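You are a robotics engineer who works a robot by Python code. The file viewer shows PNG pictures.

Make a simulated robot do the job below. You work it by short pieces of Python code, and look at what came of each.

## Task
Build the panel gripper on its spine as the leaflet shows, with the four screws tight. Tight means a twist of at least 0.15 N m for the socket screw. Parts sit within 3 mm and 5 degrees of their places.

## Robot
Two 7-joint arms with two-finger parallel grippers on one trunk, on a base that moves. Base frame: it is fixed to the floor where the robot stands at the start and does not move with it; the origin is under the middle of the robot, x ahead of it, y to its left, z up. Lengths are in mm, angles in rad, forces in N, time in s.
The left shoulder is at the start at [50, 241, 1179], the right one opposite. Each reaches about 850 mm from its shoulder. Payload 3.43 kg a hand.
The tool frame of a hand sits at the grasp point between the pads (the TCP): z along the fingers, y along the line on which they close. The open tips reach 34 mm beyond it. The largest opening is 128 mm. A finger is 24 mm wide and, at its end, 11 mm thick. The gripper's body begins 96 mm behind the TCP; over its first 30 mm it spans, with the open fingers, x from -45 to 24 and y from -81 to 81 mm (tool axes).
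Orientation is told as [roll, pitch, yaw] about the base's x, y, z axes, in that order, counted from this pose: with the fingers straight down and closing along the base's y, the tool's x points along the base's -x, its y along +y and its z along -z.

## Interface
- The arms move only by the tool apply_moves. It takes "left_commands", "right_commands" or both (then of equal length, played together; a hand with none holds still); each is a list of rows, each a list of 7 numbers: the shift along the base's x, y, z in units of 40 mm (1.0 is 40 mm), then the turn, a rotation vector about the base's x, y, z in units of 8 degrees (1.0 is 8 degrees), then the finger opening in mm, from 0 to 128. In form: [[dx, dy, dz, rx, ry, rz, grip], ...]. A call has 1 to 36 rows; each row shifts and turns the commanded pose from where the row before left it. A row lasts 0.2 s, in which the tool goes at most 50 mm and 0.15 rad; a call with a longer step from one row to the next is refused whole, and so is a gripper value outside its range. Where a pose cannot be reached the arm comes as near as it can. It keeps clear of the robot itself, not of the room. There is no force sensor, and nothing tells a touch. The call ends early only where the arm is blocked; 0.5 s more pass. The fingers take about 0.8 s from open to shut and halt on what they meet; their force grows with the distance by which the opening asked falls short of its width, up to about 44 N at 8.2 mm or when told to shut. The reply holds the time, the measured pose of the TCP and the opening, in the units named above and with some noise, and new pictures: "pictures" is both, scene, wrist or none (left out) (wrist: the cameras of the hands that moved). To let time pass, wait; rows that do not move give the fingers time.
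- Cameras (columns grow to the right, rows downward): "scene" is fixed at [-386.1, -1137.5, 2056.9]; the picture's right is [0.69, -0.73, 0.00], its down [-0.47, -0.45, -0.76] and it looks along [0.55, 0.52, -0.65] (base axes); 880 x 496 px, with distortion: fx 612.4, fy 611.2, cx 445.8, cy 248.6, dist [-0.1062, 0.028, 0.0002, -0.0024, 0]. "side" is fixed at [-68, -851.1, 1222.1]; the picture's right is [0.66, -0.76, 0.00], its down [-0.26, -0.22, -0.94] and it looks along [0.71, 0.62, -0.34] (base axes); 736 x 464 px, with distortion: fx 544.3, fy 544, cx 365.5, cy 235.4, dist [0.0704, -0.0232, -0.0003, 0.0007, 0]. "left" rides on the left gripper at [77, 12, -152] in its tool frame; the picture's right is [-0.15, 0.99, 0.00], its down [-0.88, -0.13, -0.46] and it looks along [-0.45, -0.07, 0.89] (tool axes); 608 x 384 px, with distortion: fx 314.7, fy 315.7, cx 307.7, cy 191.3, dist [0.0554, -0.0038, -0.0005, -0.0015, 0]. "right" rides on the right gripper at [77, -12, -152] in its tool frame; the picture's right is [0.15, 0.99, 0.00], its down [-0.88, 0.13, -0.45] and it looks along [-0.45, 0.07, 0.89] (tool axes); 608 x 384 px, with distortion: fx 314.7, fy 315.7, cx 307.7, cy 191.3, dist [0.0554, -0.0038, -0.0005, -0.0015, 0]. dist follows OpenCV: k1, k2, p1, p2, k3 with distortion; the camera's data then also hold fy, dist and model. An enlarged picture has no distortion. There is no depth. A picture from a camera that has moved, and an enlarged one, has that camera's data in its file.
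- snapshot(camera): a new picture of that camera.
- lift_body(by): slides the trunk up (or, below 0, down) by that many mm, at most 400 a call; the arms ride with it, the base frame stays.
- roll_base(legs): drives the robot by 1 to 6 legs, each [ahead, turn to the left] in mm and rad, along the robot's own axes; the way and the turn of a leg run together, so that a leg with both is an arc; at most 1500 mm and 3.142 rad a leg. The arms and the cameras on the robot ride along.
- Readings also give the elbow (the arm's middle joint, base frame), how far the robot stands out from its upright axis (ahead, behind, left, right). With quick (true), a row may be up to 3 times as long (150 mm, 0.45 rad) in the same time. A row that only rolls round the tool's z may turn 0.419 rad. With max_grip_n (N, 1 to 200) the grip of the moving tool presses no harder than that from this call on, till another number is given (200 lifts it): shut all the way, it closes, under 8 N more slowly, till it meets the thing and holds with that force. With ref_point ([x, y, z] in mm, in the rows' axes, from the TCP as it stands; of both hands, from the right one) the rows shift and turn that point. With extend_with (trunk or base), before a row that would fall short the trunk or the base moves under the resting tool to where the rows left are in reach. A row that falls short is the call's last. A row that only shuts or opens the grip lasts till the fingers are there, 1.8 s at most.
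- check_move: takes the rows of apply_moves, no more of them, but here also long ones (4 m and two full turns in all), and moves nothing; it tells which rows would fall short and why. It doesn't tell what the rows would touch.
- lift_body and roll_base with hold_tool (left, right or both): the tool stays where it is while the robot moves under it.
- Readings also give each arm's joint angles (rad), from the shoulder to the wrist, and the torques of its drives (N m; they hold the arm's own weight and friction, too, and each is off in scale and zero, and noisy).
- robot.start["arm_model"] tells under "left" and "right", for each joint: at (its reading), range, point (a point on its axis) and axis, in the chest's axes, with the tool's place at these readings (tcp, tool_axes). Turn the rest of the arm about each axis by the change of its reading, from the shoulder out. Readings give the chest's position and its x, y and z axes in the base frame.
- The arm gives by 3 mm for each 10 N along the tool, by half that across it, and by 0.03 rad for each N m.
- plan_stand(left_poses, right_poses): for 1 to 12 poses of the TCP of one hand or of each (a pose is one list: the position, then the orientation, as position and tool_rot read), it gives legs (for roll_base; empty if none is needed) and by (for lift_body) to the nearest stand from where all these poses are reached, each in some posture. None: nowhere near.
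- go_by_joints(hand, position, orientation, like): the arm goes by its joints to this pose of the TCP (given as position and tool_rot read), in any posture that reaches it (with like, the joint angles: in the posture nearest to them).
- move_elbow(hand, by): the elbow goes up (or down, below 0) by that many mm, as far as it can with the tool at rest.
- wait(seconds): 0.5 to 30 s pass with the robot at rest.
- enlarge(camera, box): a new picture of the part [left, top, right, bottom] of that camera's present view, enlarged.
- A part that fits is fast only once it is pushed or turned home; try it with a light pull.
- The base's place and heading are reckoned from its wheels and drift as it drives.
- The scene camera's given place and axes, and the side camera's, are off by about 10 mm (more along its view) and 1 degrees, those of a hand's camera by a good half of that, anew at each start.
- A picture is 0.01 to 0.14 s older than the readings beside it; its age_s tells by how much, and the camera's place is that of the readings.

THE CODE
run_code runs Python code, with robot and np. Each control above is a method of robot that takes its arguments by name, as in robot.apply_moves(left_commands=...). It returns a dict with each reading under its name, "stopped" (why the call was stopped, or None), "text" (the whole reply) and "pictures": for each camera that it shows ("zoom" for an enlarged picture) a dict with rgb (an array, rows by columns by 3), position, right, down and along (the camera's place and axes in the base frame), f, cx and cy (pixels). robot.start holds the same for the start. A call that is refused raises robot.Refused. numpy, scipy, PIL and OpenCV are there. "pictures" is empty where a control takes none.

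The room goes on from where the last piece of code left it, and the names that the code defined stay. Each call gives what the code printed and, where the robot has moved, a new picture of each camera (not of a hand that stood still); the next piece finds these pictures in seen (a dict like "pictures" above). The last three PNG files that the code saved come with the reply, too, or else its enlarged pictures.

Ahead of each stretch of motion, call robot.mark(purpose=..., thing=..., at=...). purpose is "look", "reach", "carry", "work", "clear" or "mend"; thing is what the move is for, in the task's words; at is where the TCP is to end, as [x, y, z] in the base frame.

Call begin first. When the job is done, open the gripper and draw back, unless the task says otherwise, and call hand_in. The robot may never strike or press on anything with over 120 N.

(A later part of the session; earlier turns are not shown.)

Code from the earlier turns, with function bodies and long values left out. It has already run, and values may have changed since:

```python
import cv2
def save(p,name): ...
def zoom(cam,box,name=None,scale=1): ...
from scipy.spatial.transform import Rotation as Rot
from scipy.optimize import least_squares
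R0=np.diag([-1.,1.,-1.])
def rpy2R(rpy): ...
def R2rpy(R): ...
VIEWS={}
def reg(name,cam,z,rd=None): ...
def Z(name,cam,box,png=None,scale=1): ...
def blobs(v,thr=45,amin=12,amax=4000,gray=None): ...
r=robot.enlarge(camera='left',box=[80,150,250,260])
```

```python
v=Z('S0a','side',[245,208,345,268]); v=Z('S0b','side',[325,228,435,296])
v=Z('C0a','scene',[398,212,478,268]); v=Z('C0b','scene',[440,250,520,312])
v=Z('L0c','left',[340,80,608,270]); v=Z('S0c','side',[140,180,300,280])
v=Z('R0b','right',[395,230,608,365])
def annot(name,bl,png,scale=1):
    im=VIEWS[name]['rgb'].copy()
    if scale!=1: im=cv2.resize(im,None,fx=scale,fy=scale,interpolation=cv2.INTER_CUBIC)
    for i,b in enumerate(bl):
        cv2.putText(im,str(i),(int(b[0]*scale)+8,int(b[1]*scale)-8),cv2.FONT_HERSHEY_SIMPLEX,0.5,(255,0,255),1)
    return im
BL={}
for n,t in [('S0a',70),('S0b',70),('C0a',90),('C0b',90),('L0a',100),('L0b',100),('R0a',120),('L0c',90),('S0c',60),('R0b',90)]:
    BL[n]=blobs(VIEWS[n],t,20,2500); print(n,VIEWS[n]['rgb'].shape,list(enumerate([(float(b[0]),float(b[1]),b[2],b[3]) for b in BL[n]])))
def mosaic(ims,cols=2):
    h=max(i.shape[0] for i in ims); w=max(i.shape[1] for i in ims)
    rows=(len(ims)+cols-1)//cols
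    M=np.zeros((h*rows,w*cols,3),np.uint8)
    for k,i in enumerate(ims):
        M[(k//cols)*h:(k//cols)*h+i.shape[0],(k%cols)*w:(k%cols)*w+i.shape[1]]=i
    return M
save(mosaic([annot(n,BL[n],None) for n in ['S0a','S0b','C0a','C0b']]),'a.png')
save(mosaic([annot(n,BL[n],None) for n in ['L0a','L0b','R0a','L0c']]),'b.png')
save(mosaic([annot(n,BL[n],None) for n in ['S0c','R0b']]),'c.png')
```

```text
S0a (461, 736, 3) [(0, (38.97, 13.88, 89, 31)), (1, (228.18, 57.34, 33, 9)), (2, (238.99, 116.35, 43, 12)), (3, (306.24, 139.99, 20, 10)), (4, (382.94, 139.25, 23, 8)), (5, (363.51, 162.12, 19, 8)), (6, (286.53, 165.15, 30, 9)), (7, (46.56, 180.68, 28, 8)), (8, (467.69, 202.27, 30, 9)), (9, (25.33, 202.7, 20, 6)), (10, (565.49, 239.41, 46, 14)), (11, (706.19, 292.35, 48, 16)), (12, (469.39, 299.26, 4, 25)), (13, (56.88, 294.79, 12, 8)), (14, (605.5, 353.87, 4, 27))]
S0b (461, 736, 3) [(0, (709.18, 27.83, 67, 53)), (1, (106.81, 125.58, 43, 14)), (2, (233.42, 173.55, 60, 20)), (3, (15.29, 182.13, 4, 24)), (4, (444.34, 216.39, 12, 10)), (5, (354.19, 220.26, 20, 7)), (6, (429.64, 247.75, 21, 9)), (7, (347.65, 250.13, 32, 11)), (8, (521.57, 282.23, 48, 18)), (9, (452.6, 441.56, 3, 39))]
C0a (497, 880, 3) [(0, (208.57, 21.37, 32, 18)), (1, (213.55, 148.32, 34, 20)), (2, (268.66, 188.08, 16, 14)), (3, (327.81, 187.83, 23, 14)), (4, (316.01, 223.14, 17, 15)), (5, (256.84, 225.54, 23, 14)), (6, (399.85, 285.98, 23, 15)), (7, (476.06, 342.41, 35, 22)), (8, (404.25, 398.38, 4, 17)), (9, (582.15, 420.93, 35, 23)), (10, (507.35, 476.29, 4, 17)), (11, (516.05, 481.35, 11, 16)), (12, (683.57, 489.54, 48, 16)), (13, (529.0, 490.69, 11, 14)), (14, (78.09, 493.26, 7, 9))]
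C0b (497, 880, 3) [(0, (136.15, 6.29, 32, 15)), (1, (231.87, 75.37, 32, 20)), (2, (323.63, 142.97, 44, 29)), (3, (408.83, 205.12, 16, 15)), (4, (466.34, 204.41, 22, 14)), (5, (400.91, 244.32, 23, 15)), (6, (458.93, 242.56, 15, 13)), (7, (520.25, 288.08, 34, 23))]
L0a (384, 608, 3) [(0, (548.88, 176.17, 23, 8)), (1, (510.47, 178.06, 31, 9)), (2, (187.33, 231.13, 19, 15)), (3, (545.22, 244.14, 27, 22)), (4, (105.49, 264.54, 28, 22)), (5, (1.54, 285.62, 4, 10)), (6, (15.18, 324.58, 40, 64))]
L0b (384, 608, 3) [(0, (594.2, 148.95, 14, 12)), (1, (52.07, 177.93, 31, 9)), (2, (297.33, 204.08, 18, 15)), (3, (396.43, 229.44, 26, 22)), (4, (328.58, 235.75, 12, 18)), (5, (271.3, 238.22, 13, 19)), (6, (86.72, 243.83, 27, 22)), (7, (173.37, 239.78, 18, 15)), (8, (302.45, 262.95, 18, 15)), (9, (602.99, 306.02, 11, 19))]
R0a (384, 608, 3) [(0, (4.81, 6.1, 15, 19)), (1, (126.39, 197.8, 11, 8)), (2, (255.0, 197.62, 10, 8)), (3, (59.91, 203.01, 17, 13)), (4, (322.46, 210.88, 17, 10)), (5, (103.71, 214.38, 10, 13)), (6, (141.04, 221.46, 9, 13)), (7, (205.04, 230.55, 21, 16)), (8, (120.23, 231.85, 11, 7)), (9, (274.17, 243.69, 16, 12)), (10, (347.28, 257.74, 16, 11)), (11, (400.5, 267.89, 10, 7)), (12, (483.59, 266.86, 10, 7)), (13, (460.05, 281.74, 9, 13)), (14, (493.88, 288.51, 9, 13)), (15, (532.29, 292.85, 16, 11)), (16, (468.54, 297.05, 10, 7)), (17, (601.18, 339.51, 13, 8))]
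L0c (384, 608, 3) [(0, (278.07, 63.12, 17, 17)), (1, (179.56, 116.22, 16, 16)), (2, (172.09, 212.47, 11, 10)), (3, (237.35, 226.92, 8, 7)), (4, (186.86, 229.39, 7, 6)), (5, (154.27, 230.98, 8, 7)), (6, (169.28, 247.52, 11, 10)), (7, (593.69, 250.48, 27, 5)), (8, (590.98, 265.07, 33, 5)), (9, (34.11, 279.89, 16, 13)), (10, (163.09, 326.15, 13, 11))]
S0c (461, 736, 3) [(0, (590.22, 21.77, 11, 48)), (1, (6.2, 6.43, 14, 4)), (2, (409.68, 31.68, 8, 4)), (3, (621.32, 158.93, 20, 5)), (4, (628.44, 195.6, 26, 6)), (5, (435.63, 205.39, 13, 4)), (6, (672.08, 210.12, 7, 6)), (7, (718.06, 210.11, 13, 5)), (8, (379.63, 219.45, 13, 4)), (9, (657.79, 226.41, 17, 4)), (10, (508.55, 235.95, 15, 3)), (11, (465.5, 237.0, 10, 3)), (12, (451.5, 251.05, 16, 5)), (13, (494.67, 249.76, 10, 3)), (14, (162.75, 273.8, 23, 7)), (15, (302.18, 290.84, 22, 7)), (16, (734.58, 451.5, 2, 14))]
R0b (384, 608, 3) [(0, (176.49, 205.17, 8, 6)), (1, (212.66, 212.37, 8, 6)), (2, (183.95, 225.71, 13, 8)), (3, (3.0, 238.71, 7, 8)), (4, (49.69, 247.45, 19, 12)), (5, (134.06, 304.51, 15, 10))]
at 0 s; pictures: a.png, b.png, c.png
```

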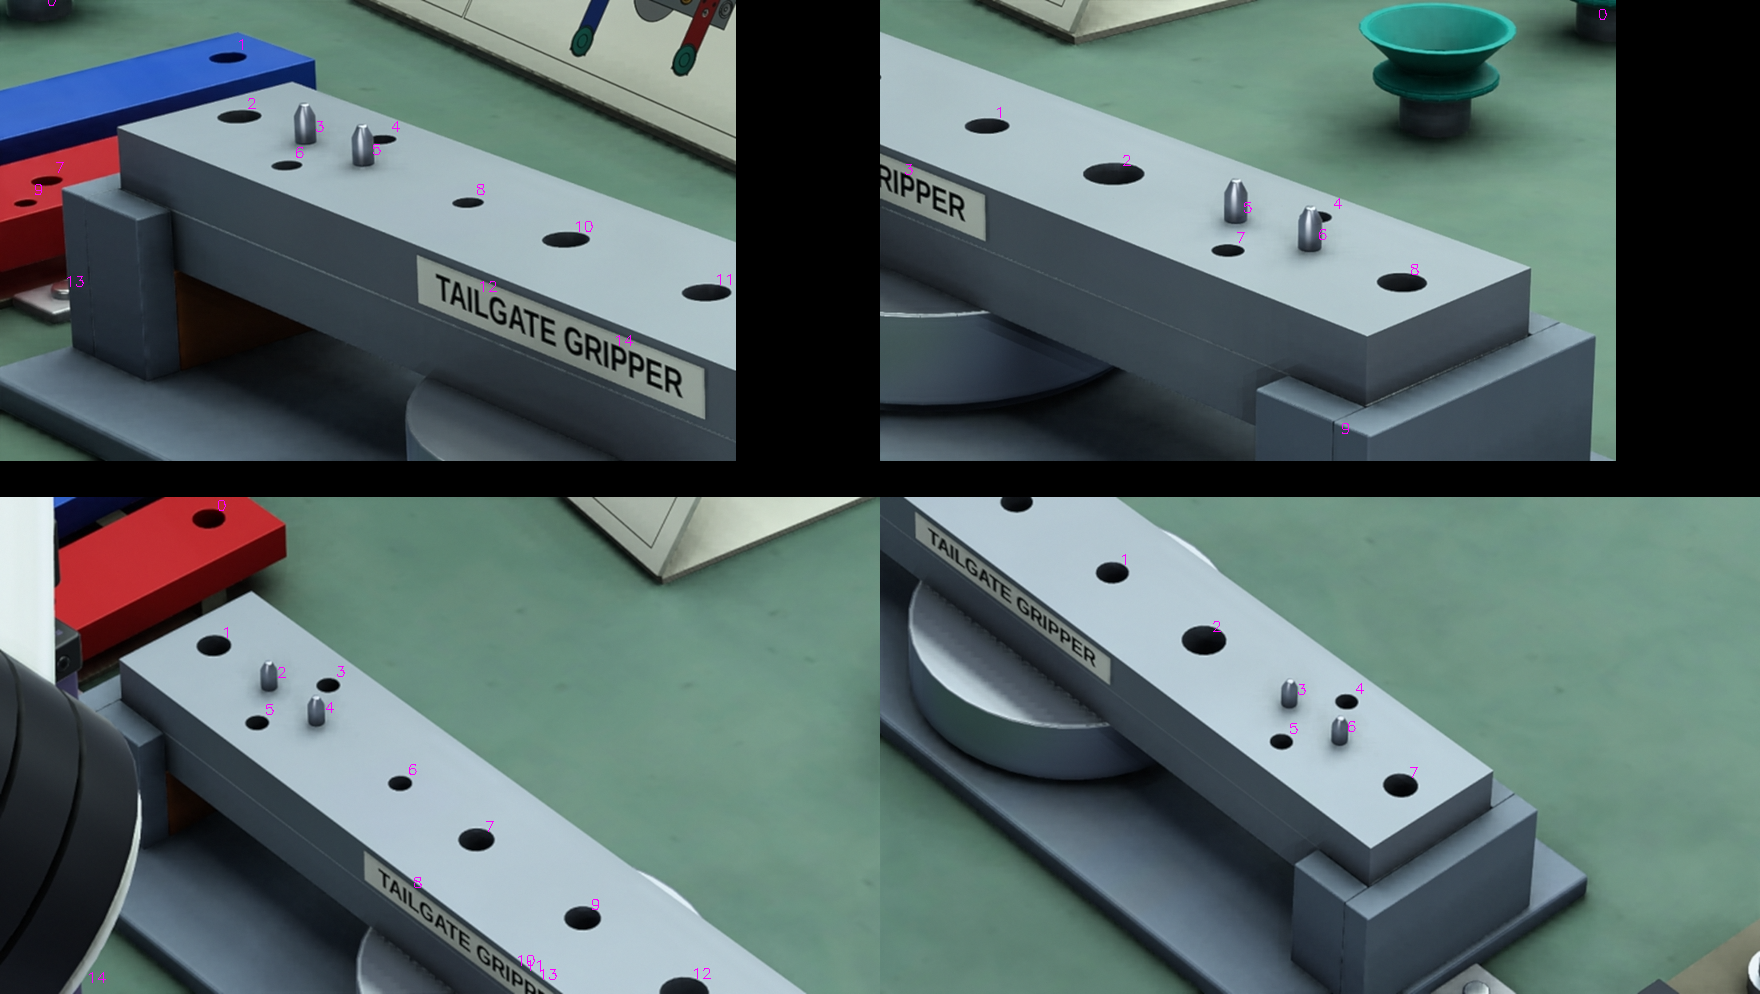

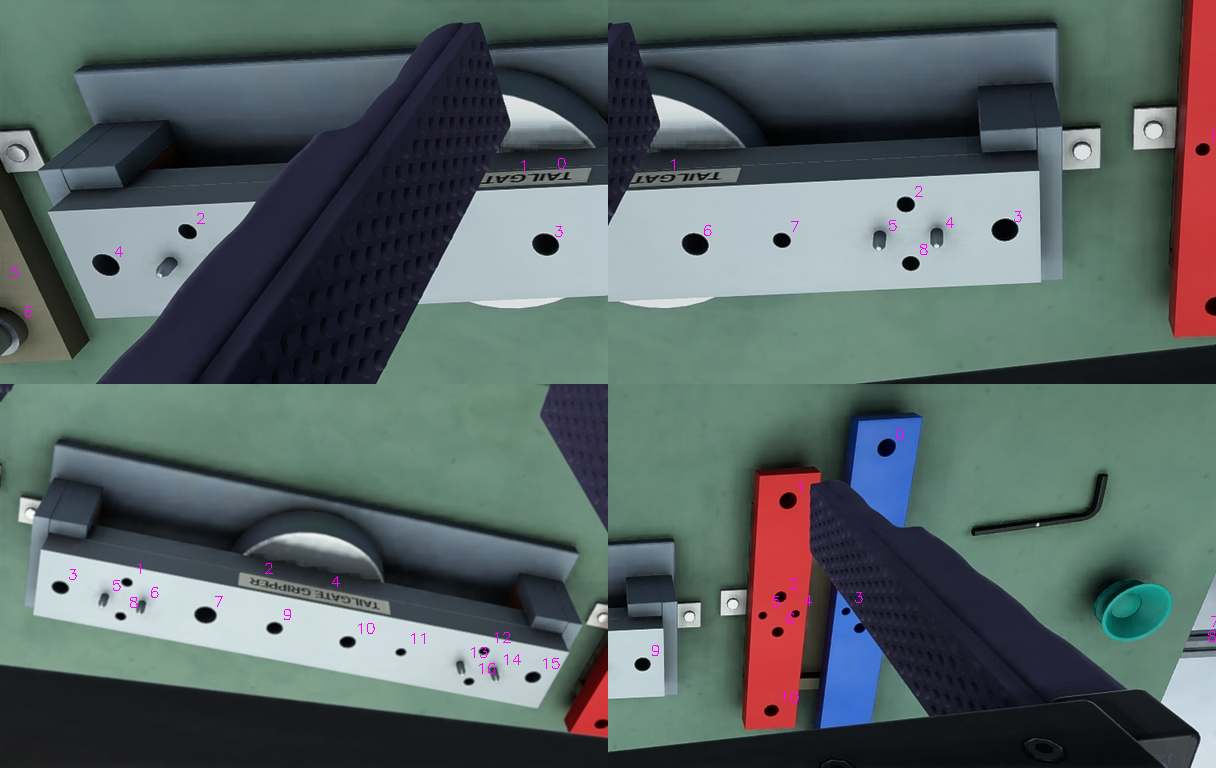

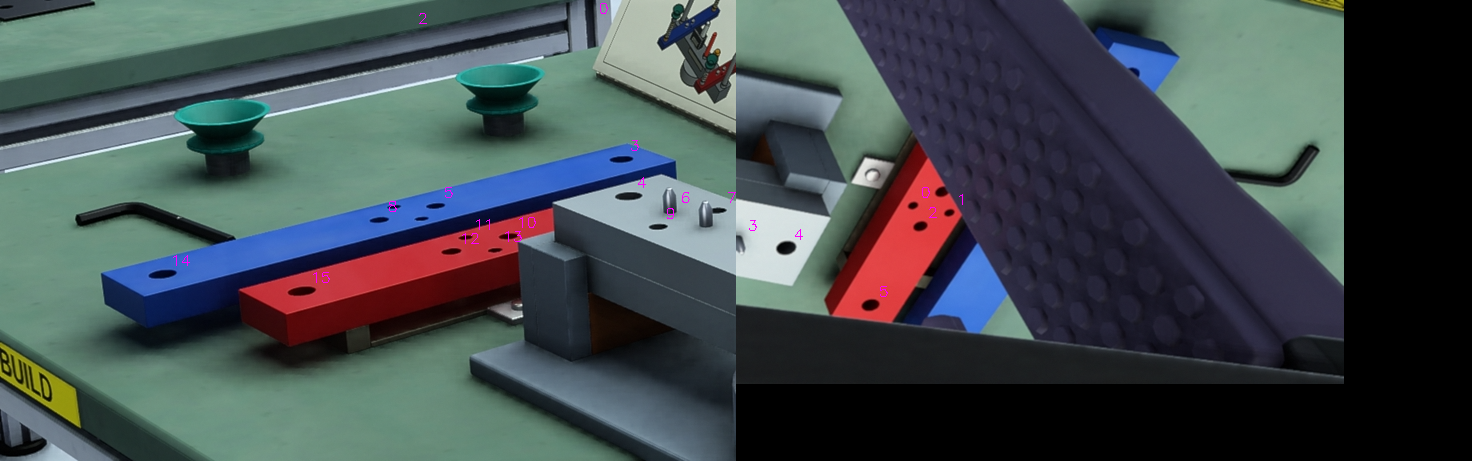

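```python
v=Z('R0c','right',[0,120,200,310],'a.png',2)
v=Z('L0d','left',[0,110,130,310],'b.png',2)
v=Z('R0d','right',[185,240,300,312]); v=Z('R0e','right',[310,268,425,340])
for n,t in [('R0d',120),('R0e',120)]:
    BL[n]=blobs(VIEWS[n],t,20,2500); print(n,VIEWS[n]['rgb'].shape,list(enumerate([(float(b[0]),float(b[1]),b[2],b[3]) for b in BL[n]])))
save(mosaic([annot(n,BL[n],None) for n in ['R0d','R0e']]),'c.png')
for n in ['R0a','R0b','R0c','R0d','L0a','L0b','L0c']:
    v=VIEWS[n]; print(n,v['position'],v['along'],v['right'],v['f'],v['cx'],v['cy'])
```

```text
R0d (384, 608, 3) [(0, (260.27, 186.16, 26, 20)), (1, (109.5, 197.8, 40, 30)), (2, (592.93, 194.92, 19, 16)), (3, (605.31, 198.46, 5, 10)), (4, (208.88, 223.56, 24, 32)), (5, (293.51, 239.72, 23, 32)), (6, (438.08, 260.2, 51, 39)), (7, (245.77, 263.01, 26, 19)), (8, (592.76, 289.88, 32, 27))]
R0e (384, 608, 3) [(0, (129.34, 85.4, 7, 16)), (1, (99.21, 174.84, 38, 28)), (2, (407.75, 195.23, 25, 18)), (3, (219.32, 197.66, 25, 18)), (4, (354.27, 229.91, 22, 34)), (5, (430.4, 244.59, 22, 35)), (6, (517.6, 254.34, 37, 26)), (7, (373.37, 264.12, 24, 17))]
R0a [ 211.  -248.8 1281.9] [ 0.4523  0.065  -0.8895] [-1.438e-01  9.896e-01 -9.000e-04] 742.6 298.1 3.0
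R0b [ 211.  -248.8 1281.9] [ 0.4523  0.065  -0.8895] [-1.438e-01  9.896e-01 -9.000e-04] 908.8 -237.1 -107.3
R0c [ 211.  -248.8 1281.9] [ 0.4523  0.065  -0.8895] [-1.438e-01  9.896e-01 -9.000e-04] 646.0 618.7 144.4
R0d [ 211.  -248.8 1281.9] [ 0.4523  0.065  -0.8895] [-1.438e-01  9.896e-01 -9.000e-04] 1680.6 648.1 -255.3
L0a [ 362.7    1.8 1267.4] [ 0.4512 -0.0669 -0.8899] [ 1.462e-01  9.893e-01 -1.000e-04] 1058.5 787.8 137.9
L0b [ 362.7    1.8 1267.4] [ 0.4512 -0.0669 -0.8899] [ 1.462e-01  9.893e-01 -1.000e-04] 1056.3 328.9 137.8
L0c [ 362.7    1.8 1267.4] [ 0.4512 -0.0669 -0.8899] [ 1.462e-01  9.893e-01 -1.000e-04] 641.6 -6.7 224.4
at 0 s; pictures: a.png, b.png, c.png
```

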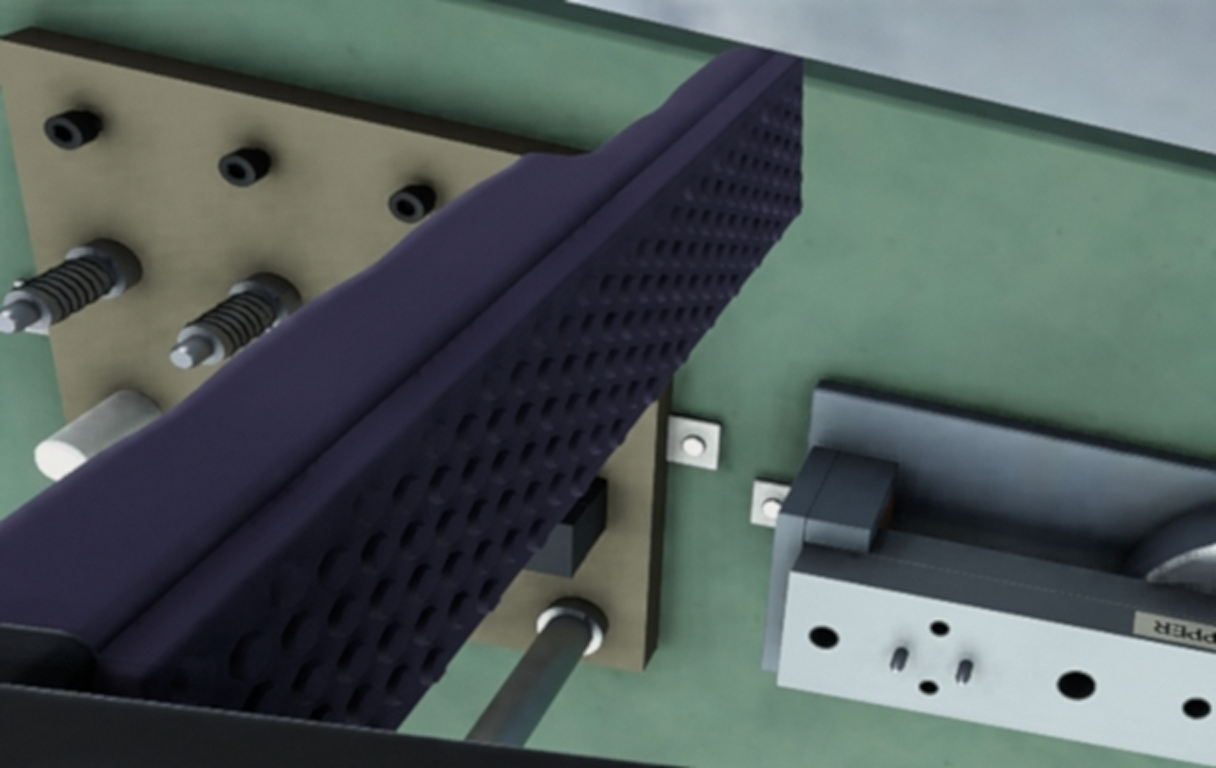

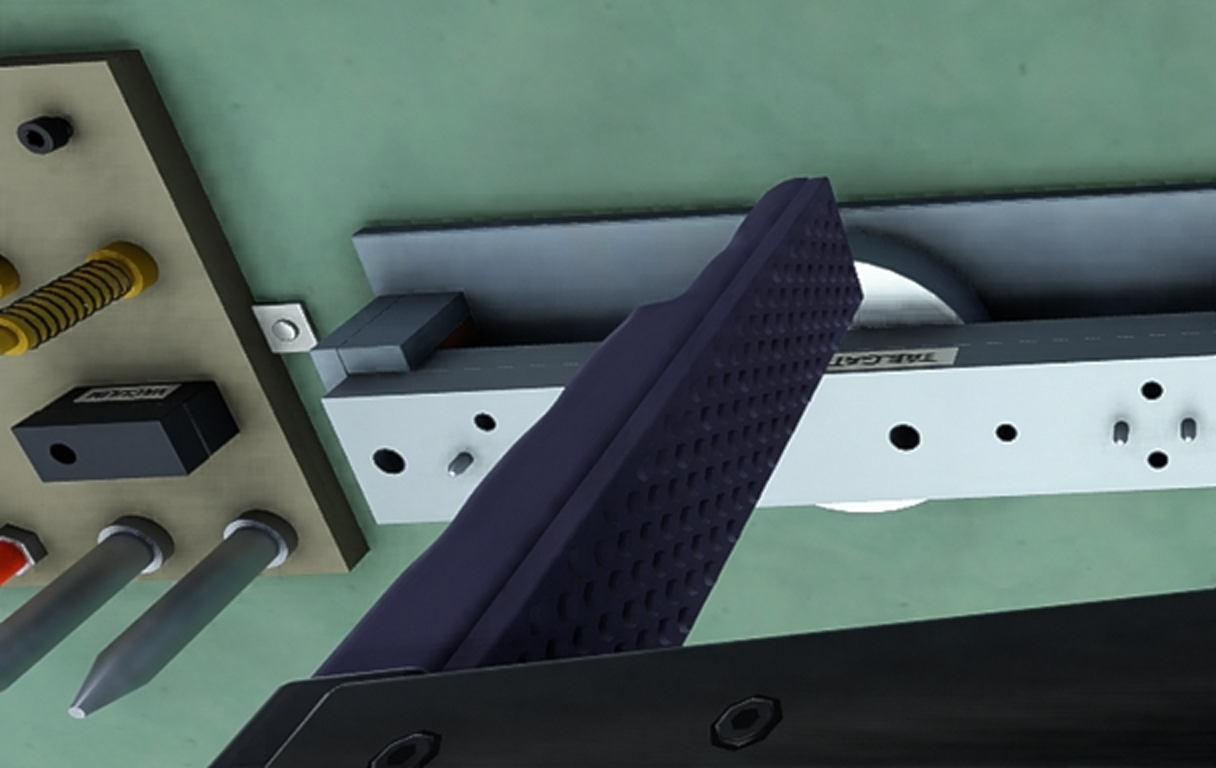

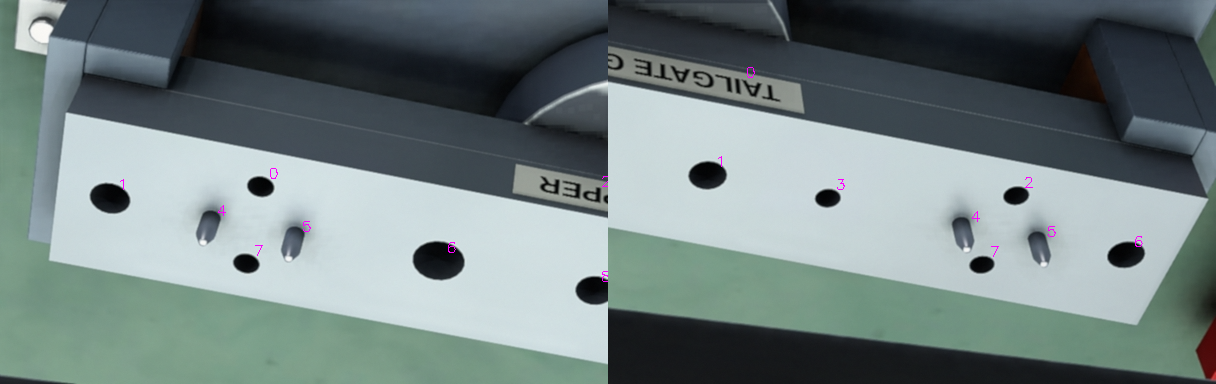

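```python
for i in range(3):
    r=robot.snapshot(camera='left'); p=r['pictures']['left']; print({k:v for k,v in r.items() if k!='pictures'}); print(p['position'],p['along'],p['right'])
import inspect
print([a for a in dir(robot) if not a.startswith('_')])
r=robot.check_move(left_commands=[[0,0,0,0,0,0,128]]); print(r)
```

```text
{'stopped': None, 'text': 'taken', 'taken': ''}
[ 362.7    1.8 1267.4] [ 0.4512 -0.0669 -0.8899] [ 1.462e-01  9.893e-01 -1.000e-04]
{'stopped': None, 'text': 'taken', 'taken': ''}
[ 362.7    1.8 1267.4] [ 0.4512 -0.0669 -0.8899] [ 1.462e-01  9.893e-01 -1.000e-04]
{'stopped': None, 'text': 'taken', 'taken': ''}
[ 362.7    1.8 1267.4] [ 0.4512 -0.0669 -0.8899] [ 1.462e-01  9.893e-01 -1.000e-04]
['Refused', 'start']
{'stopped': None, 'text': 'every row is in reach', 'every row is in reach': '', 'pictures': {}}
at 0 s; pictures: scene, side
```

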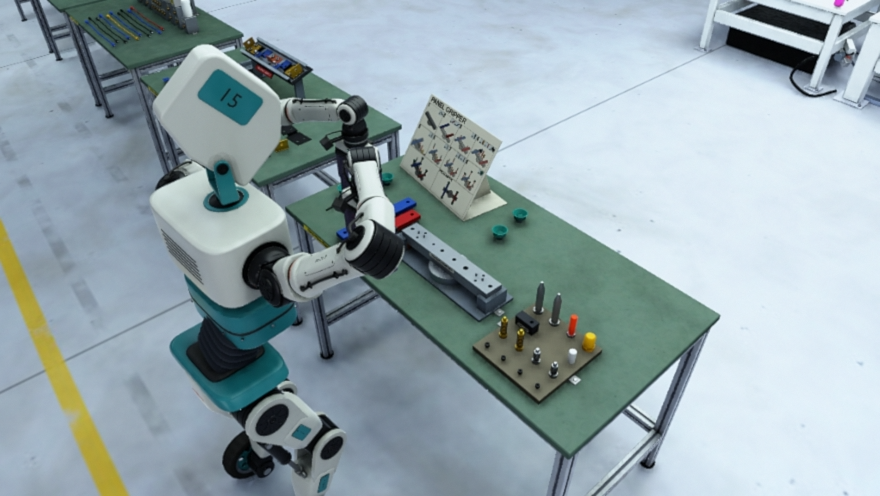

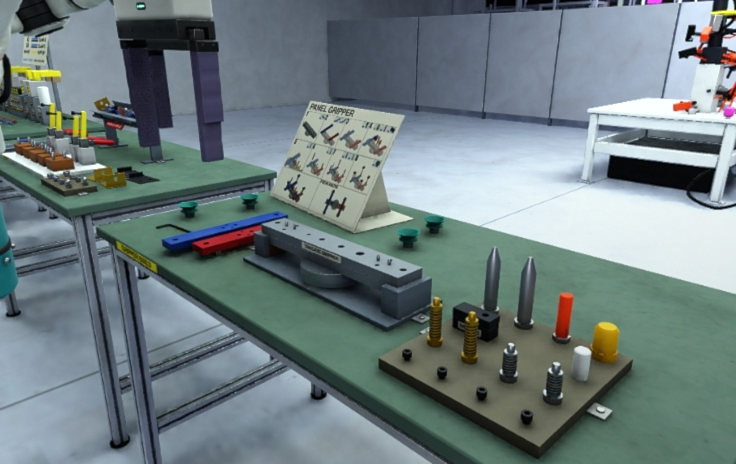

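```python
OBS=[]  # (view, point, u, v, sigma_px)
def ob(view,pt,u,v=None,s=None,scale=1):
    if v is None: u,v=BL[view][u][:2]
    if scale!=1: u=(u+0.5)/scale-0.5; v=(v+0.5)/scale-0.5
    if s is None: s=0.6
    global OBS
    OBS=[o for o in OBS if not(o[0]==view and o[1]==pt)]
    OBS.append((view,pt,float(u),float(v),s))
for vw,d in {
 'S0a':{1:'b_far',2:'pinL',6:'sLn',8:'vk',10:'vh',11:'hred',7:'r_sf',9:'r_dR'},
 'S0b':{1:'hred',2:'hyel',7:'sRn',8:'pinR'},
 'C0a':{1:'pinL',3:'sLf',5:'sLn',6:'vk',7:'vh',9:'hred'},
 'C0b':{1:'hred',2:'hyel',4:'sRf',5:'sRn',7:'pinR'},
 'L0a':{2:'sRn',4:'pinR',3:'vh'},
 'L0b':{2:'sLn',3:'pinL',6:'vh',7:'vk',8:'sLf',0:'r_dR'},
 'R0d':{0:'sRn',1:'pinR',6:'hyel',7:'sRf'},
 'R0e':{1:'vh',3:'vk',2:'sLn',7:'sLf',6:'pinL'},
 'R0a':{9:'hred'},
 'L0c':{0:'b_near',1:'r_near',2:'r_sn',4:'r_dL',5:'r_dR',6:'r_sf',10:'r_far',3:'b_dR'},
 'S0c':{3:'b_far',5:'b_sf',8:'b_sn',14:'b_near',15:'r_near',10:'r_sf',11:'r_dL',12:'r_sn',13:'r_dR'},
 'R0b':{0:'r_dR',1:'r_dL',2:'r_sf',5:'r_far'}}.items():
    for i,p in d.items(): ob(vw,p,i)
def camR(v): 
    M=np.array([v['right'],v['down'],v['along']]).T
    U,_,Vt=np.linalg.svd(M); return U@Vt
CAL={c:np.zeros(6) for c in ['scene','side','left','right']}
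def pose(v,cal=None):
    c=(CAL if cal is None else cal)[v['cam']]
    R=camR(v); return np.array(v['position'])+R@c[:3], R@Rot.from_rotvec(c[3:]).as_matrix()
def proj(v,P,cal=None):
    if isinstance(v,str): v=VIEWS[v]
    C,R=pose(v,cal); X=(np.atleast_2d(P)-C)@R
    x=X[:,0]/X[:,2]; y=X[:,1]/X[:,2]
    if 'dist' in v:
        k1,k2,p1,p2,k3=v['dist']; r2=x*x+y*y; k=1+k1*r2+k2*r2*r2+k3*r2**3
        x,y=x*k+2*p1*x*y+p2*(r2+2*x*x), y*k+p1*(r2+2*y*y)+2*p2*x*y
    o=np.stack([v['f']*x+v['cx'],v.get('fy',v['f'])*y+v['cy']],1)
    return o if np.ndim(P)==2 else o[0]
def ray(v,u,w,scale=1):
    if isinstance(v,str): v=VIEWS[v]
    if scale!=1: u=(u+0.5)/scale-0.5; w=(w+0.5)/scale-0.5
    C,R=pose(v)
    if 'dist' in v:
        K=np.array([[v['f'],0,v['cx']],[0,v['fy'],v['cy']],[0,0,1]])
        x,y=cv2.undistortPoints(np.array([[[u,w]]],float),K,np.array(v['dist'],float))[0,0]
    else: x=(u-v['cx'])/v['f']; y=(w-v['cy'])/v['f']
    d=R@np.array([x,y,1.]); return C,d/np.linalg.norm(d)
def onz(v,u,w,z,scale=1):
    C,d=ray(v,u,w,scale); return C+d*(z-C[2])/d[2]
def tri(rays):
    A=np.zeros((3,3));b=np.zeros(3)
    for C,d in rays:
        M=np.eye(3)-np.outer(d,d);A+=M;b+=M@C
    P=np.linalg.solve(A,b)
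    return P,[round(float(np.linalg.norm(np.cross(P-C,d))),2) for C,d in rays]
np.set_printoptions(precision=2,suppress=True,linewidth=160)
for p in sorted(set(o[1] for o in OBS)):
    os_=[o for o in OBS if o[1]==p]
    if len(set(VIEWS[o[0]]['cam'] for o in os_))>1: print(p,*tri([ray(o[0],o[2],o[3]) for o in os_]))
for c in ['scene','side','left','right']: reg('raw0'+c,c,robot.start['pictures'][c])
print(proj('raw0side',np.array([[288.4,-236.5-64,1131.5-34],[288.4,-236.5+64,1131.5-34],[441,-11.8-64,1116.2-34],[441,-11.8+64,1116.2-34]])))
v=Z('S0f','side',[120,80,250,170],'a.png',1.5)
v=Z('S0g','side',[110,0,250,90],'b.png',1.5)
```

```text
b_near [498.96 185.46 809.53] [2.07, 2.07]
hred [ 613.64 -212.58  859.89] [9.03, 9.04, 11.38, 11.42, 14.99]
hyel [ 612.53 -261.37  860.09] [10.04, 12.22, 11.01]
pinL [633.66  -8.4  856.95] [6.78, 17.06, 10.37, 18.96]
pinR [ 600.8  -363.57  857.56] [8.63, 10.27, 11.69, 13.19]
r_dL [629.48 121.58 816.38] [9.85, 7.76, 16.56]
r_dR [625.35  95.14 813.27] [4.17, 6.55, 6.73, 4.14, 19.63]
r_far [695.89  85.64 851.27] [11.82, 11.82]
r_near [528.3  115.6  809.61] [2.26, 2.26]
r_sf [646.19 108.96 812.06] [4.82, 9.48, 4.74, 18.32]
r_sn [607.65 108.84 808.82] [2.15, 2.15]
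sLf [653.44 -53.94 849.63] [11.69, 12.51, 19.37]
sLn [613.73 -51.47 856.66] [6.79, 16.14, 10.37, 17.63]
sRf [ 633.52 -324.94  852.65] [8.79, 8.79]
sRn [ 589.12 -317.1   857.11] [8.35, 10.88, 11.29, 13.04]
vh [ 619.3  -152.35  855.29] [6.57, 14.42, 8.61, 8.59, 17.91]
vk [ 624.76 -112.13  856.45] [7.29, 14.93, 10.69, 16.78]
[[207.79 150.6 ]
 [149.89 137.47]
 [209.3  128.04]
 [166.43 120.13]]
at 0 s; pictures: a.png, b.png
```

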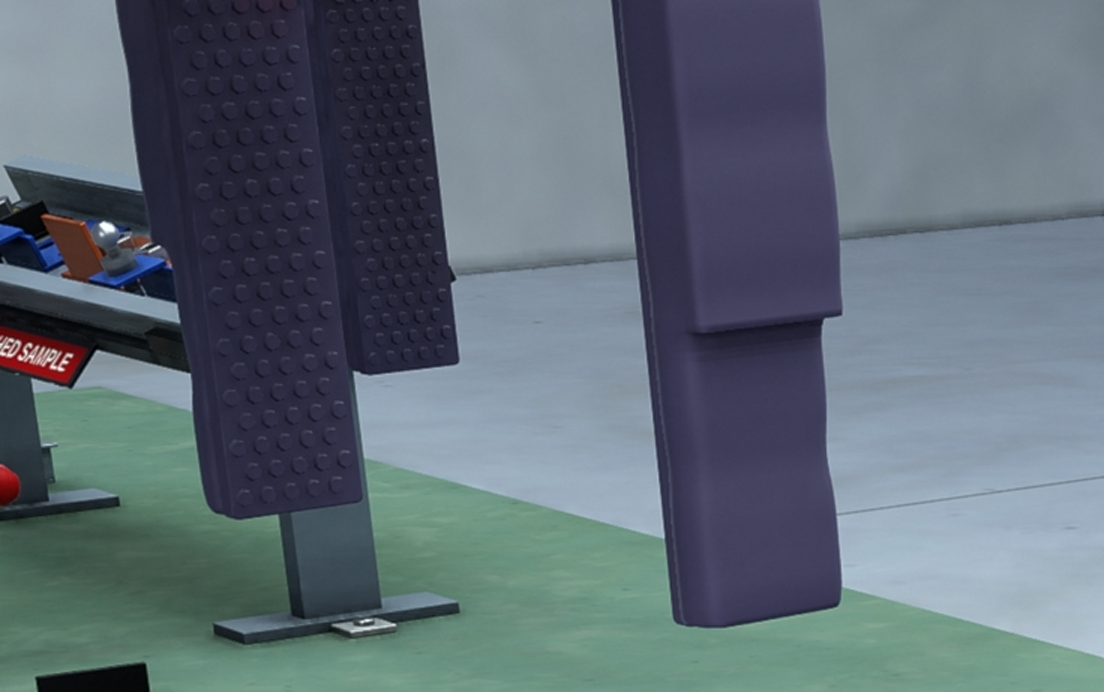

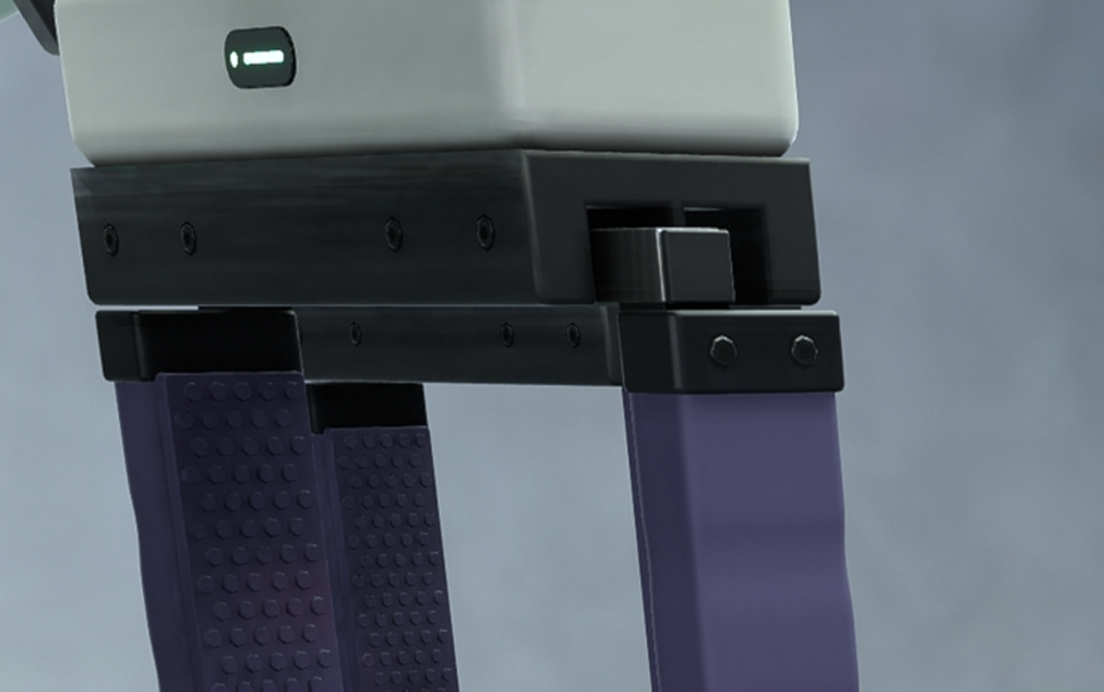

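```python
v=Z('L0f1','left',[180,145,260,205]); v=Z('L0f2','left',[385,115,465,175])
v=Z('R0f1','right',[160,120,240,185]); v=Z('R0f2','right',[385,158,465,220])
save(mosaic([VIEWS[n]['rgb'] for n in ['L0f1','L0f2','R0f1','R0f2']]),'a.png')
g=lambda im,gam=0.55:(255*(im/255.)**gam).astype(np.uint8)
save(cv2.resize(g(mosaic([VIEWS[n]['rgb'] for n in ['L0f1','L0f2','R0f1','R0f2']])),None,fx=1.5,fy=1.5,interpolation=cv2.INTER_CUBIC),'a.png')
```

```text
at 0 s; pictures: a.png
```

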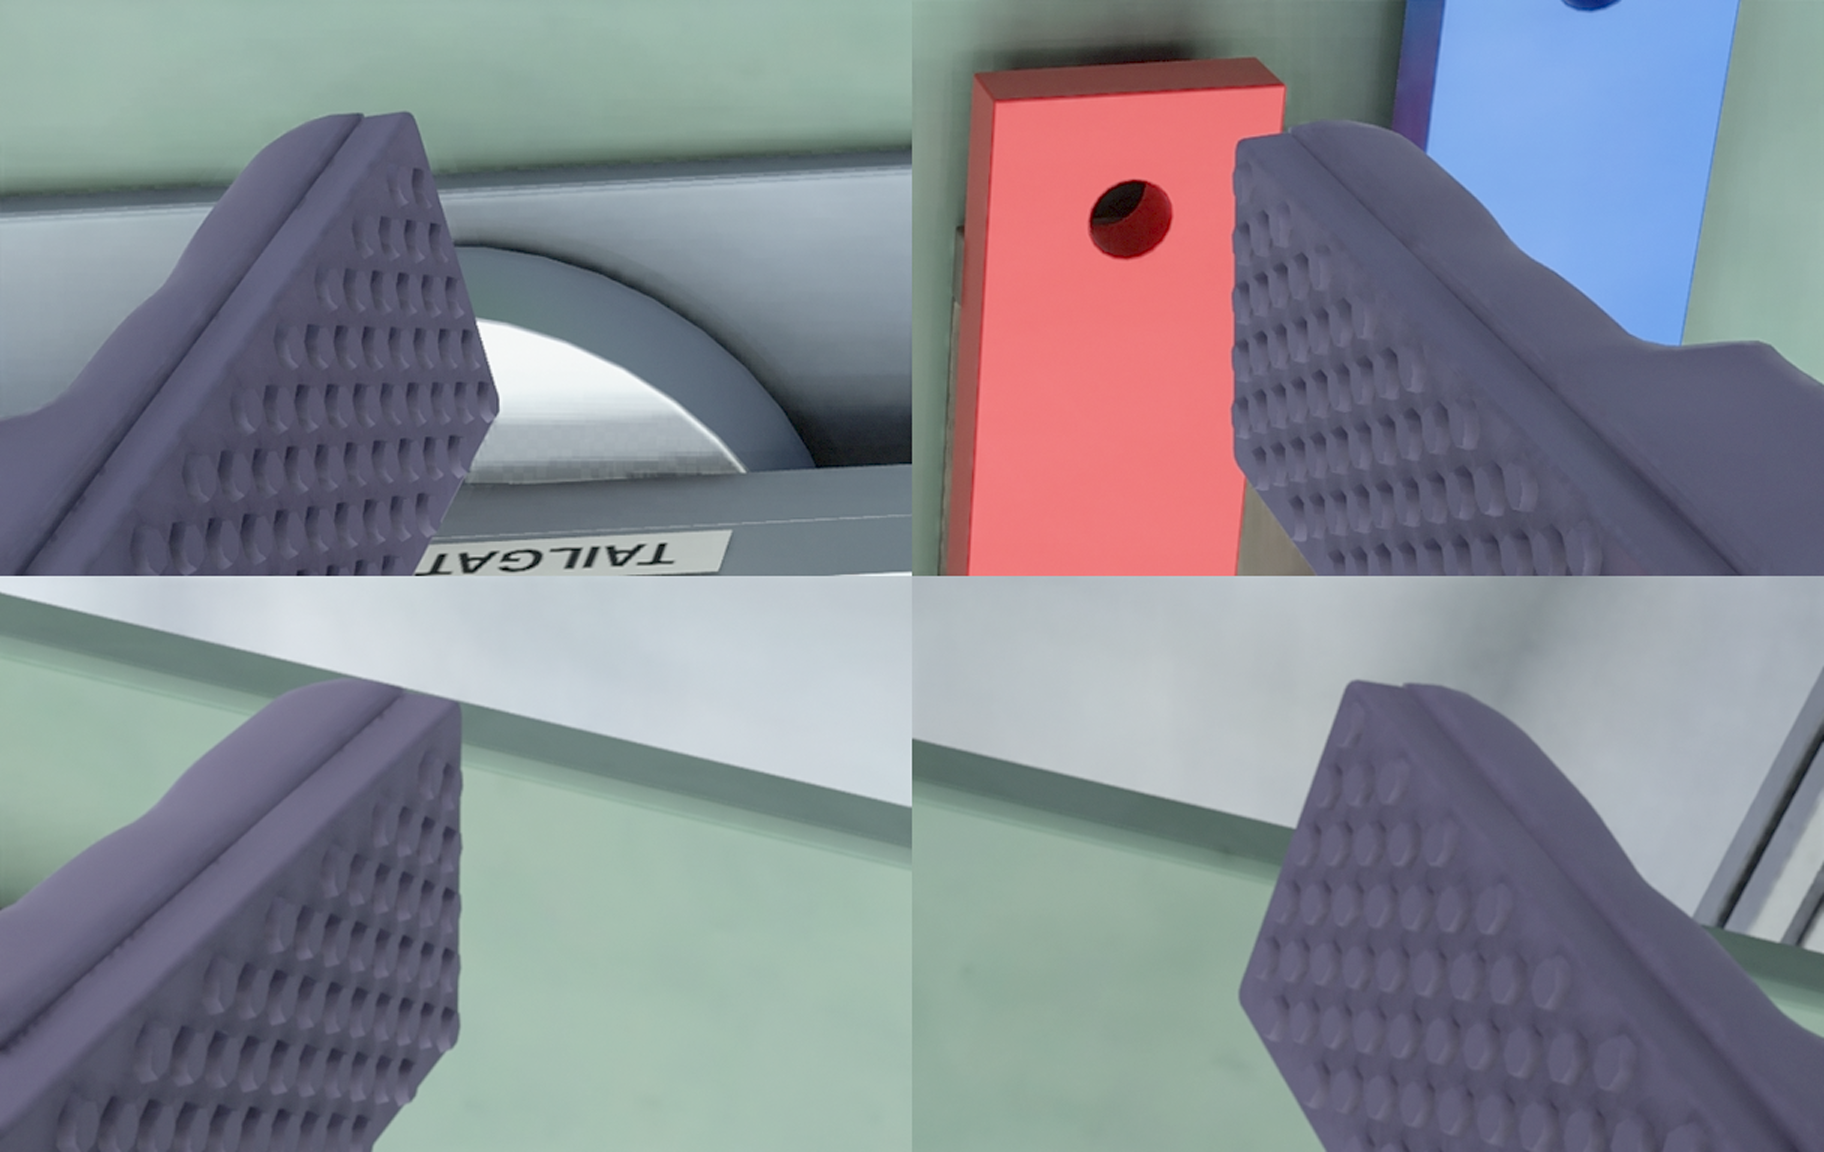

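```python
def mount(h):
    s=1 if h=='left' else -1
    a=0.147*s; p=np.arcsin(0.4565)
    right=np.array([-np.sin(a),np.cos(a),0]); hz=np.array([-np.cos(a),-np.sin(a),0])
    along=hz*np.sin(p)+np.array([0,0,np.cos(p)]); down=np.cross(along,right)
    return np.array([77.4,12.2*s,-151.6]),np.array([right,down,along]).T
MOUNT={h:mount(h) for h in('left','right')}
print(MOUNT['left'][1].T)
def toolpose(v):
    if isinstance(v,str): v=VIEWS[v]
    mp,mR=MOUNT[v['cam']]; Rt=camR(v)@mR.T
    return np.array(v['position'])-Rt@mp,Rt
print(toolpose('L0a'),toolpose('R0a'))
FOBS=[] # view, handview, sx, sy, width, u, v, sigma
def fob(view,hv,sx,sy,w,u,v,scale=1,s=2.5):
    if scale!=1: u=(u+0.5)/scale-0.5; v=(v+0.5)/scale-0.5
    FOBS.append((view,hv,sx,sy,w,u,v,s))
fob('L0f1','L0f1',1,-1,128,409,111,1.5); fob('L0f1','L0f1',-1,-1,128,501,410,1.5)
fob('L0f2','L0f2',1,1,128,325,141,1.5); fob('L0f2','L0f2',-1,1,128,322,460,1.5)
fob('R0f1','R0f1',1,-1,128,462,127,1.5); fob('R0f1','R0f1',-1,-1,128,460,464,1.5)
fob('R0f2','R0f2',1,1,128,437,103,1.5); fob('R0f2','R0f2',-1,1,128,325,420,1.5)
fob('S0f','R0a',1,1,128,231,520,1.5,3); fob('S0f','R0a',-1,1,128,363,502,1.5,3)
fob('S0f','L0a',1,1,128,363,375,1.5,3); fob('S0f','L0a',-1,1,128,460,364,1.5,3)
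fob('S0f','R0a',1,-1,128,675,623,1.5,4)
PTS={}
PLANES={'spine':['pinL','sLn','sLf','vk','vh','hred','hyel','sRn','sRf','pinR'],
        'bars':['b_near','b_far','b_sn','b_sf','b_dR','r_near','r_far','r_sn','r_sf','r_dL','r_dR']}
PZ={'spine':856.,'bars':812.}
FP=np.array([12.,0.,34.]) # finger half width, gap offset, tip
SHOT={}
def shotkey(v): return (v['cam'],)+tuple(np.round(v['position'],1))+tuple(np.round(v['along'],4))+tuple(np.round(v['right'],4))
def pose(v,cal=None,shot=None):
    c=(CAL if cal is None else cal)[v['cam']]
    if '_R' not in v: v['_R']=camR(v); v['_k']=shotkey(v)
    R=v['_R']; C=np.array(v['position'])+R@c[:3]; R=R@Rot.from_rotvec(c[3:]).as_matrix()
    sh=(SHOT if shot is None else shot).get(v['_k'])
    if sh is not None:
        D=Rot.from_rotvec(sh[3:]).as_matrix(); C=C+sh[:3]; R=D@R
    return C,R
def proj(v,P,cal=None,shot=None):
    if isinstance(v,str): v=VIEWS[v]
    C,R=pose(v,cal,shot); X=(np.atleast_2d(P)-C)@R
    x=X[:,0]/X[:,2]; y=X[:,1]/X[:,2]
    if 'dist' in v:
        k1,k2,p1,p2,k3=v['dist']; r2=x*x+y*y; k=1+k1*r2+k2*r2*r2+k3*r2**3
        x,y=x*k+2*p1*x*y+p2*(r2+2*x*x), y*k+p1*(r2+2*y*y)+2*p2*x*y
    o=np.stack([v['f']*x+v['cx'],v.get('fy',v['f'])*y+v['cy']],1)
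    return o if np.ndim(P)==2 else o[0]
SS=np.array([0.4,0.4,0.4,0.001,0.001,0.001])
def BA(verbose=True):
    global FP
    names=sorted(set(o[1] for o in OBS)); inpl={p:k for k,l in PLANES.items() for p in l}
    use=[]
    for p in names:
        os_=[o for o in OBS if o[1]==p]
        nk=len(set(shotkey(VIEWS[o[0]]) for o in os_))
        if nk>1 or p in inpl:
            use.append(p)
            if p not in PTS:
                PTS[p]=tri([ray(o[0],o[2],o[3]) for o in os_])[0] if nk>1 else onz(os_[0][0],os_[0][2],os_[0][3],PZ[inpl[p]])
    idx={p:i for i,p in enumerate(use)}
    O=[o for o in OBS if o[1] in idx]
    byv={}
    for o in O: byv.setdefault(o[0],[]).append(o)
    cams=list(CAL); keys=sorted(set(shotkey(VIEWS[n]) for n in list(byv)+[f[1] for f in FOBS] if VIEWS[n]['cam'] in('left','right')))
    pls=list(PLANES)
    x0=np.concatenate([CAL[c] for c in cams]+[SHOT.get(k,np.zeros(6)) for k in keys]+[FP,[PZ[k] for k in pls]]+[PTS[p] for p in use])
    n1=6*len(cams); n2=n1+6*len(keys); n3=n2+3; n4=n3+len(pls)
    TP={f[1]:toolpose(f[1]) for f in FOBS}
    arr={n:(np.array([idx[o[1]] for o in l]),np.array([[o[2],o[3]] for o in l]),np.array([o[4] for o in l])) for n,l in byv.items()}
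    def un(x): return {c:x[6*i:6*i+6] for i,c in enumerate(cams)},{k:x[n1+6*i:n1+6*i+6] for i,k in enumerate(keys)},x[n2:n3],dict(zip(pls,x[n3:n4])),x[n4:].reshape(-1,3)
    def f(x,det=False):
        cal,sh,fp,pz,P=un(x); r=[]; D=[]
        for n,(ii,uv,s) in arr.items():
            e=proj(n,P[ii],cal,sh)-uv; r.append((e/s[:,None]).ravel())
            if det: D+=[(n,o[1],e[j],o[4]) for j,o in enumerate(byv[n])]
        for (vw,hv,sx,sy,w,u,v,s) in FOBS:
            tp,tR=TP[hv]; X=tp+tR@np.array([sx*fp[0],sy*(w/2+fp[1]),fp[2]])
            hs=sh[shotkey(VIEWS[hv])]; C0=np.array(VIEWS[hv]['position']); X=C0+hs[:3]+Rot.from_rotvec(hs[3:]).apply(X-C0)
            e=proj(vw,X,cal,sh)-[u,v]; r.append(e/s)
            if det: D.append((vw,'finger',e,s))
        for c in cams:
            r.append(cal[c]/(np.array([8,8,12,.012,.012,.012]) if c in('scene','side') else np.array([4,4,6,.007,.007,.007])))
        for k in keys: r.append(sh[k]/SS)
        r.append((fp-[11.7,0.3,34])/[0.7,0.6,0.5])
        for k in pls: r.append([(P[idx[p],2]-pz[k])/0.08 for p in PLANES[k] if p in idx]); r.append([(pz[k]-PZ[k])/100])
        return D if det else np.concatenate(r)
    sc=np.ones(len(x0))
    for i in range(0,n2,6): sc[i+3:i+6]=0.002
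    s=least_squares(f,x0,x_scale=sc,loss='soft_l1',f_scale=2.0,max_nfev=40)
    cal,sh,fp,pz,P=un(s.x); CAL.update({k:v.copy() for k,v in cal.items()}); SHOT.update({k:v.copy() for k,v in sh.items()}); FP=fp.copy(); PZ.update(pz)
    for p in use: PTS[p]=P[idx[p]].copy()
    cov=np.linalg.pinv(s.jac.T@s.jac); sd=np.sqrt(np.diag(cov))
    if verbose:
        print('cost',s.cost,'n',len(s.fun),'FP',FP,PZ)
        for i,c in enumerate(cams): print(c,CAL[c][:3],np.degrees(CAL[c][3:]),'sd',sd[6*i:6*i+3],np.degrees(sd[6*i+3:6*i+6]))
        for d in f(s.x,True):
            if np.abs(d[2]).max()>2*d[3]: print('  res',d)
    return {p:sd[n4+3*idx[p]:n4+3*idx[p]+3] for p in use}
sd=BA()
for p in PTS: print(p,PTS[p],sd[p])
```

```text
[[-0.15  0.99  0.  ]
 [-0.88 -0.13 -0.46]
 [-0.45 -0.07  0.89]]
(array([ 440.04,  -10.4 , 1115.77]), array([[-1., -0., -0.],
       [-0.,  1., -0.],
       [ 0., -0., -1.]])) (array([ 288.53, -236.93, 1130.34]), array([[-1.,  0.,  0.],
       [ 0.,  1., -0.],
       [-0., -0., -1.]]))
cost 48.24802483335845 n 214 FP [11.68  0.37 39.22] {'spine': np.float64(864.8819488911637), 'bars': np.float64(815.8408972361428)}
scene [  3.59   3.01 -11.83] [ 0.48 -0.59 -0.07] sd [6.75 6.73 7.27] [0.22 0.21 0.18]
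side [ -3.24   0.28 -10.99] [0.21 0.3  0.19] sd [1.75 3.43 3.97] [0.12 0.14 0.12]
left [-4.09  0.62 -6.65] [-0.81 -0.1  -0.28] sd [0.51 1.76 3.2 ] [0.26 0.12 0.09]
right [-1.17 -3.85 18.82] [ 0.43 -0.01 -0.83] sd [0.49 1.63 3.18] [0.18 0.13 0.08]
  res ('S0c', 'b_near', array([0.14, 1.38]), 0.6)
b_dR [629.33 156.73 815.84] [2.14 1.42 3.95]
b_far [759.62 155.22 815.84] [2.92 1.63 3.95]
b_near [499.43 181.1  815.87] [1.56 1.38 3.95]
b_sf [646.34 167.5  815.84] [2.27 1.56 3.95]
b_sn [614.53 170.85 815.84] [2.1  1.57 3.95]
hred [ 608.32 -207.37  864.89] [1.77 0.73 3.84]
hyel [ 604.09 -257.61  864.88] [1.77 0.81 3.84]
pinL [625.13 -10.34 864.86] [1.81 0.73 3.84]
pinR [ 595.42 -360.24  864.87] [1.79 1.11 3.84]
r_dL [625.98 116.25 815.84] [2.08 1.17 3.95]
r_dR [623.74  90.3  815.83] [2.04 1.07 3.95]
r_far [720.41  95.09 815.83] [2.63 1.2  3.95]
r_near [529.12 111.57 815.87] [1.63 1.15 3.95]
r_sf [640.83 101.71 815.82] [2.14 1.13 3.95]
r_sn [608.78 104.76 815.84] [1.99 1.17 3.95]
sLf [637.43 -55.95 864.87] [1.86 0.68 3.84]
sLn [605.3  -53.11 864.89] [1.72 0.66 3.84]
sRf [ 615.22 -317.38  864.88] [1.85 0.99 3.84]
sRn [ 583.07 -314.48  864.9 ] [1.71 0.95 3.83]
vh [ 612.94 -153.08  864.89] [1.76 0.64 3.84]
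vk [ 616.41 -112.87  864.89] [1.78 0.63 3.84]
at 0 s; pictures: none, as the robot has not moved
```

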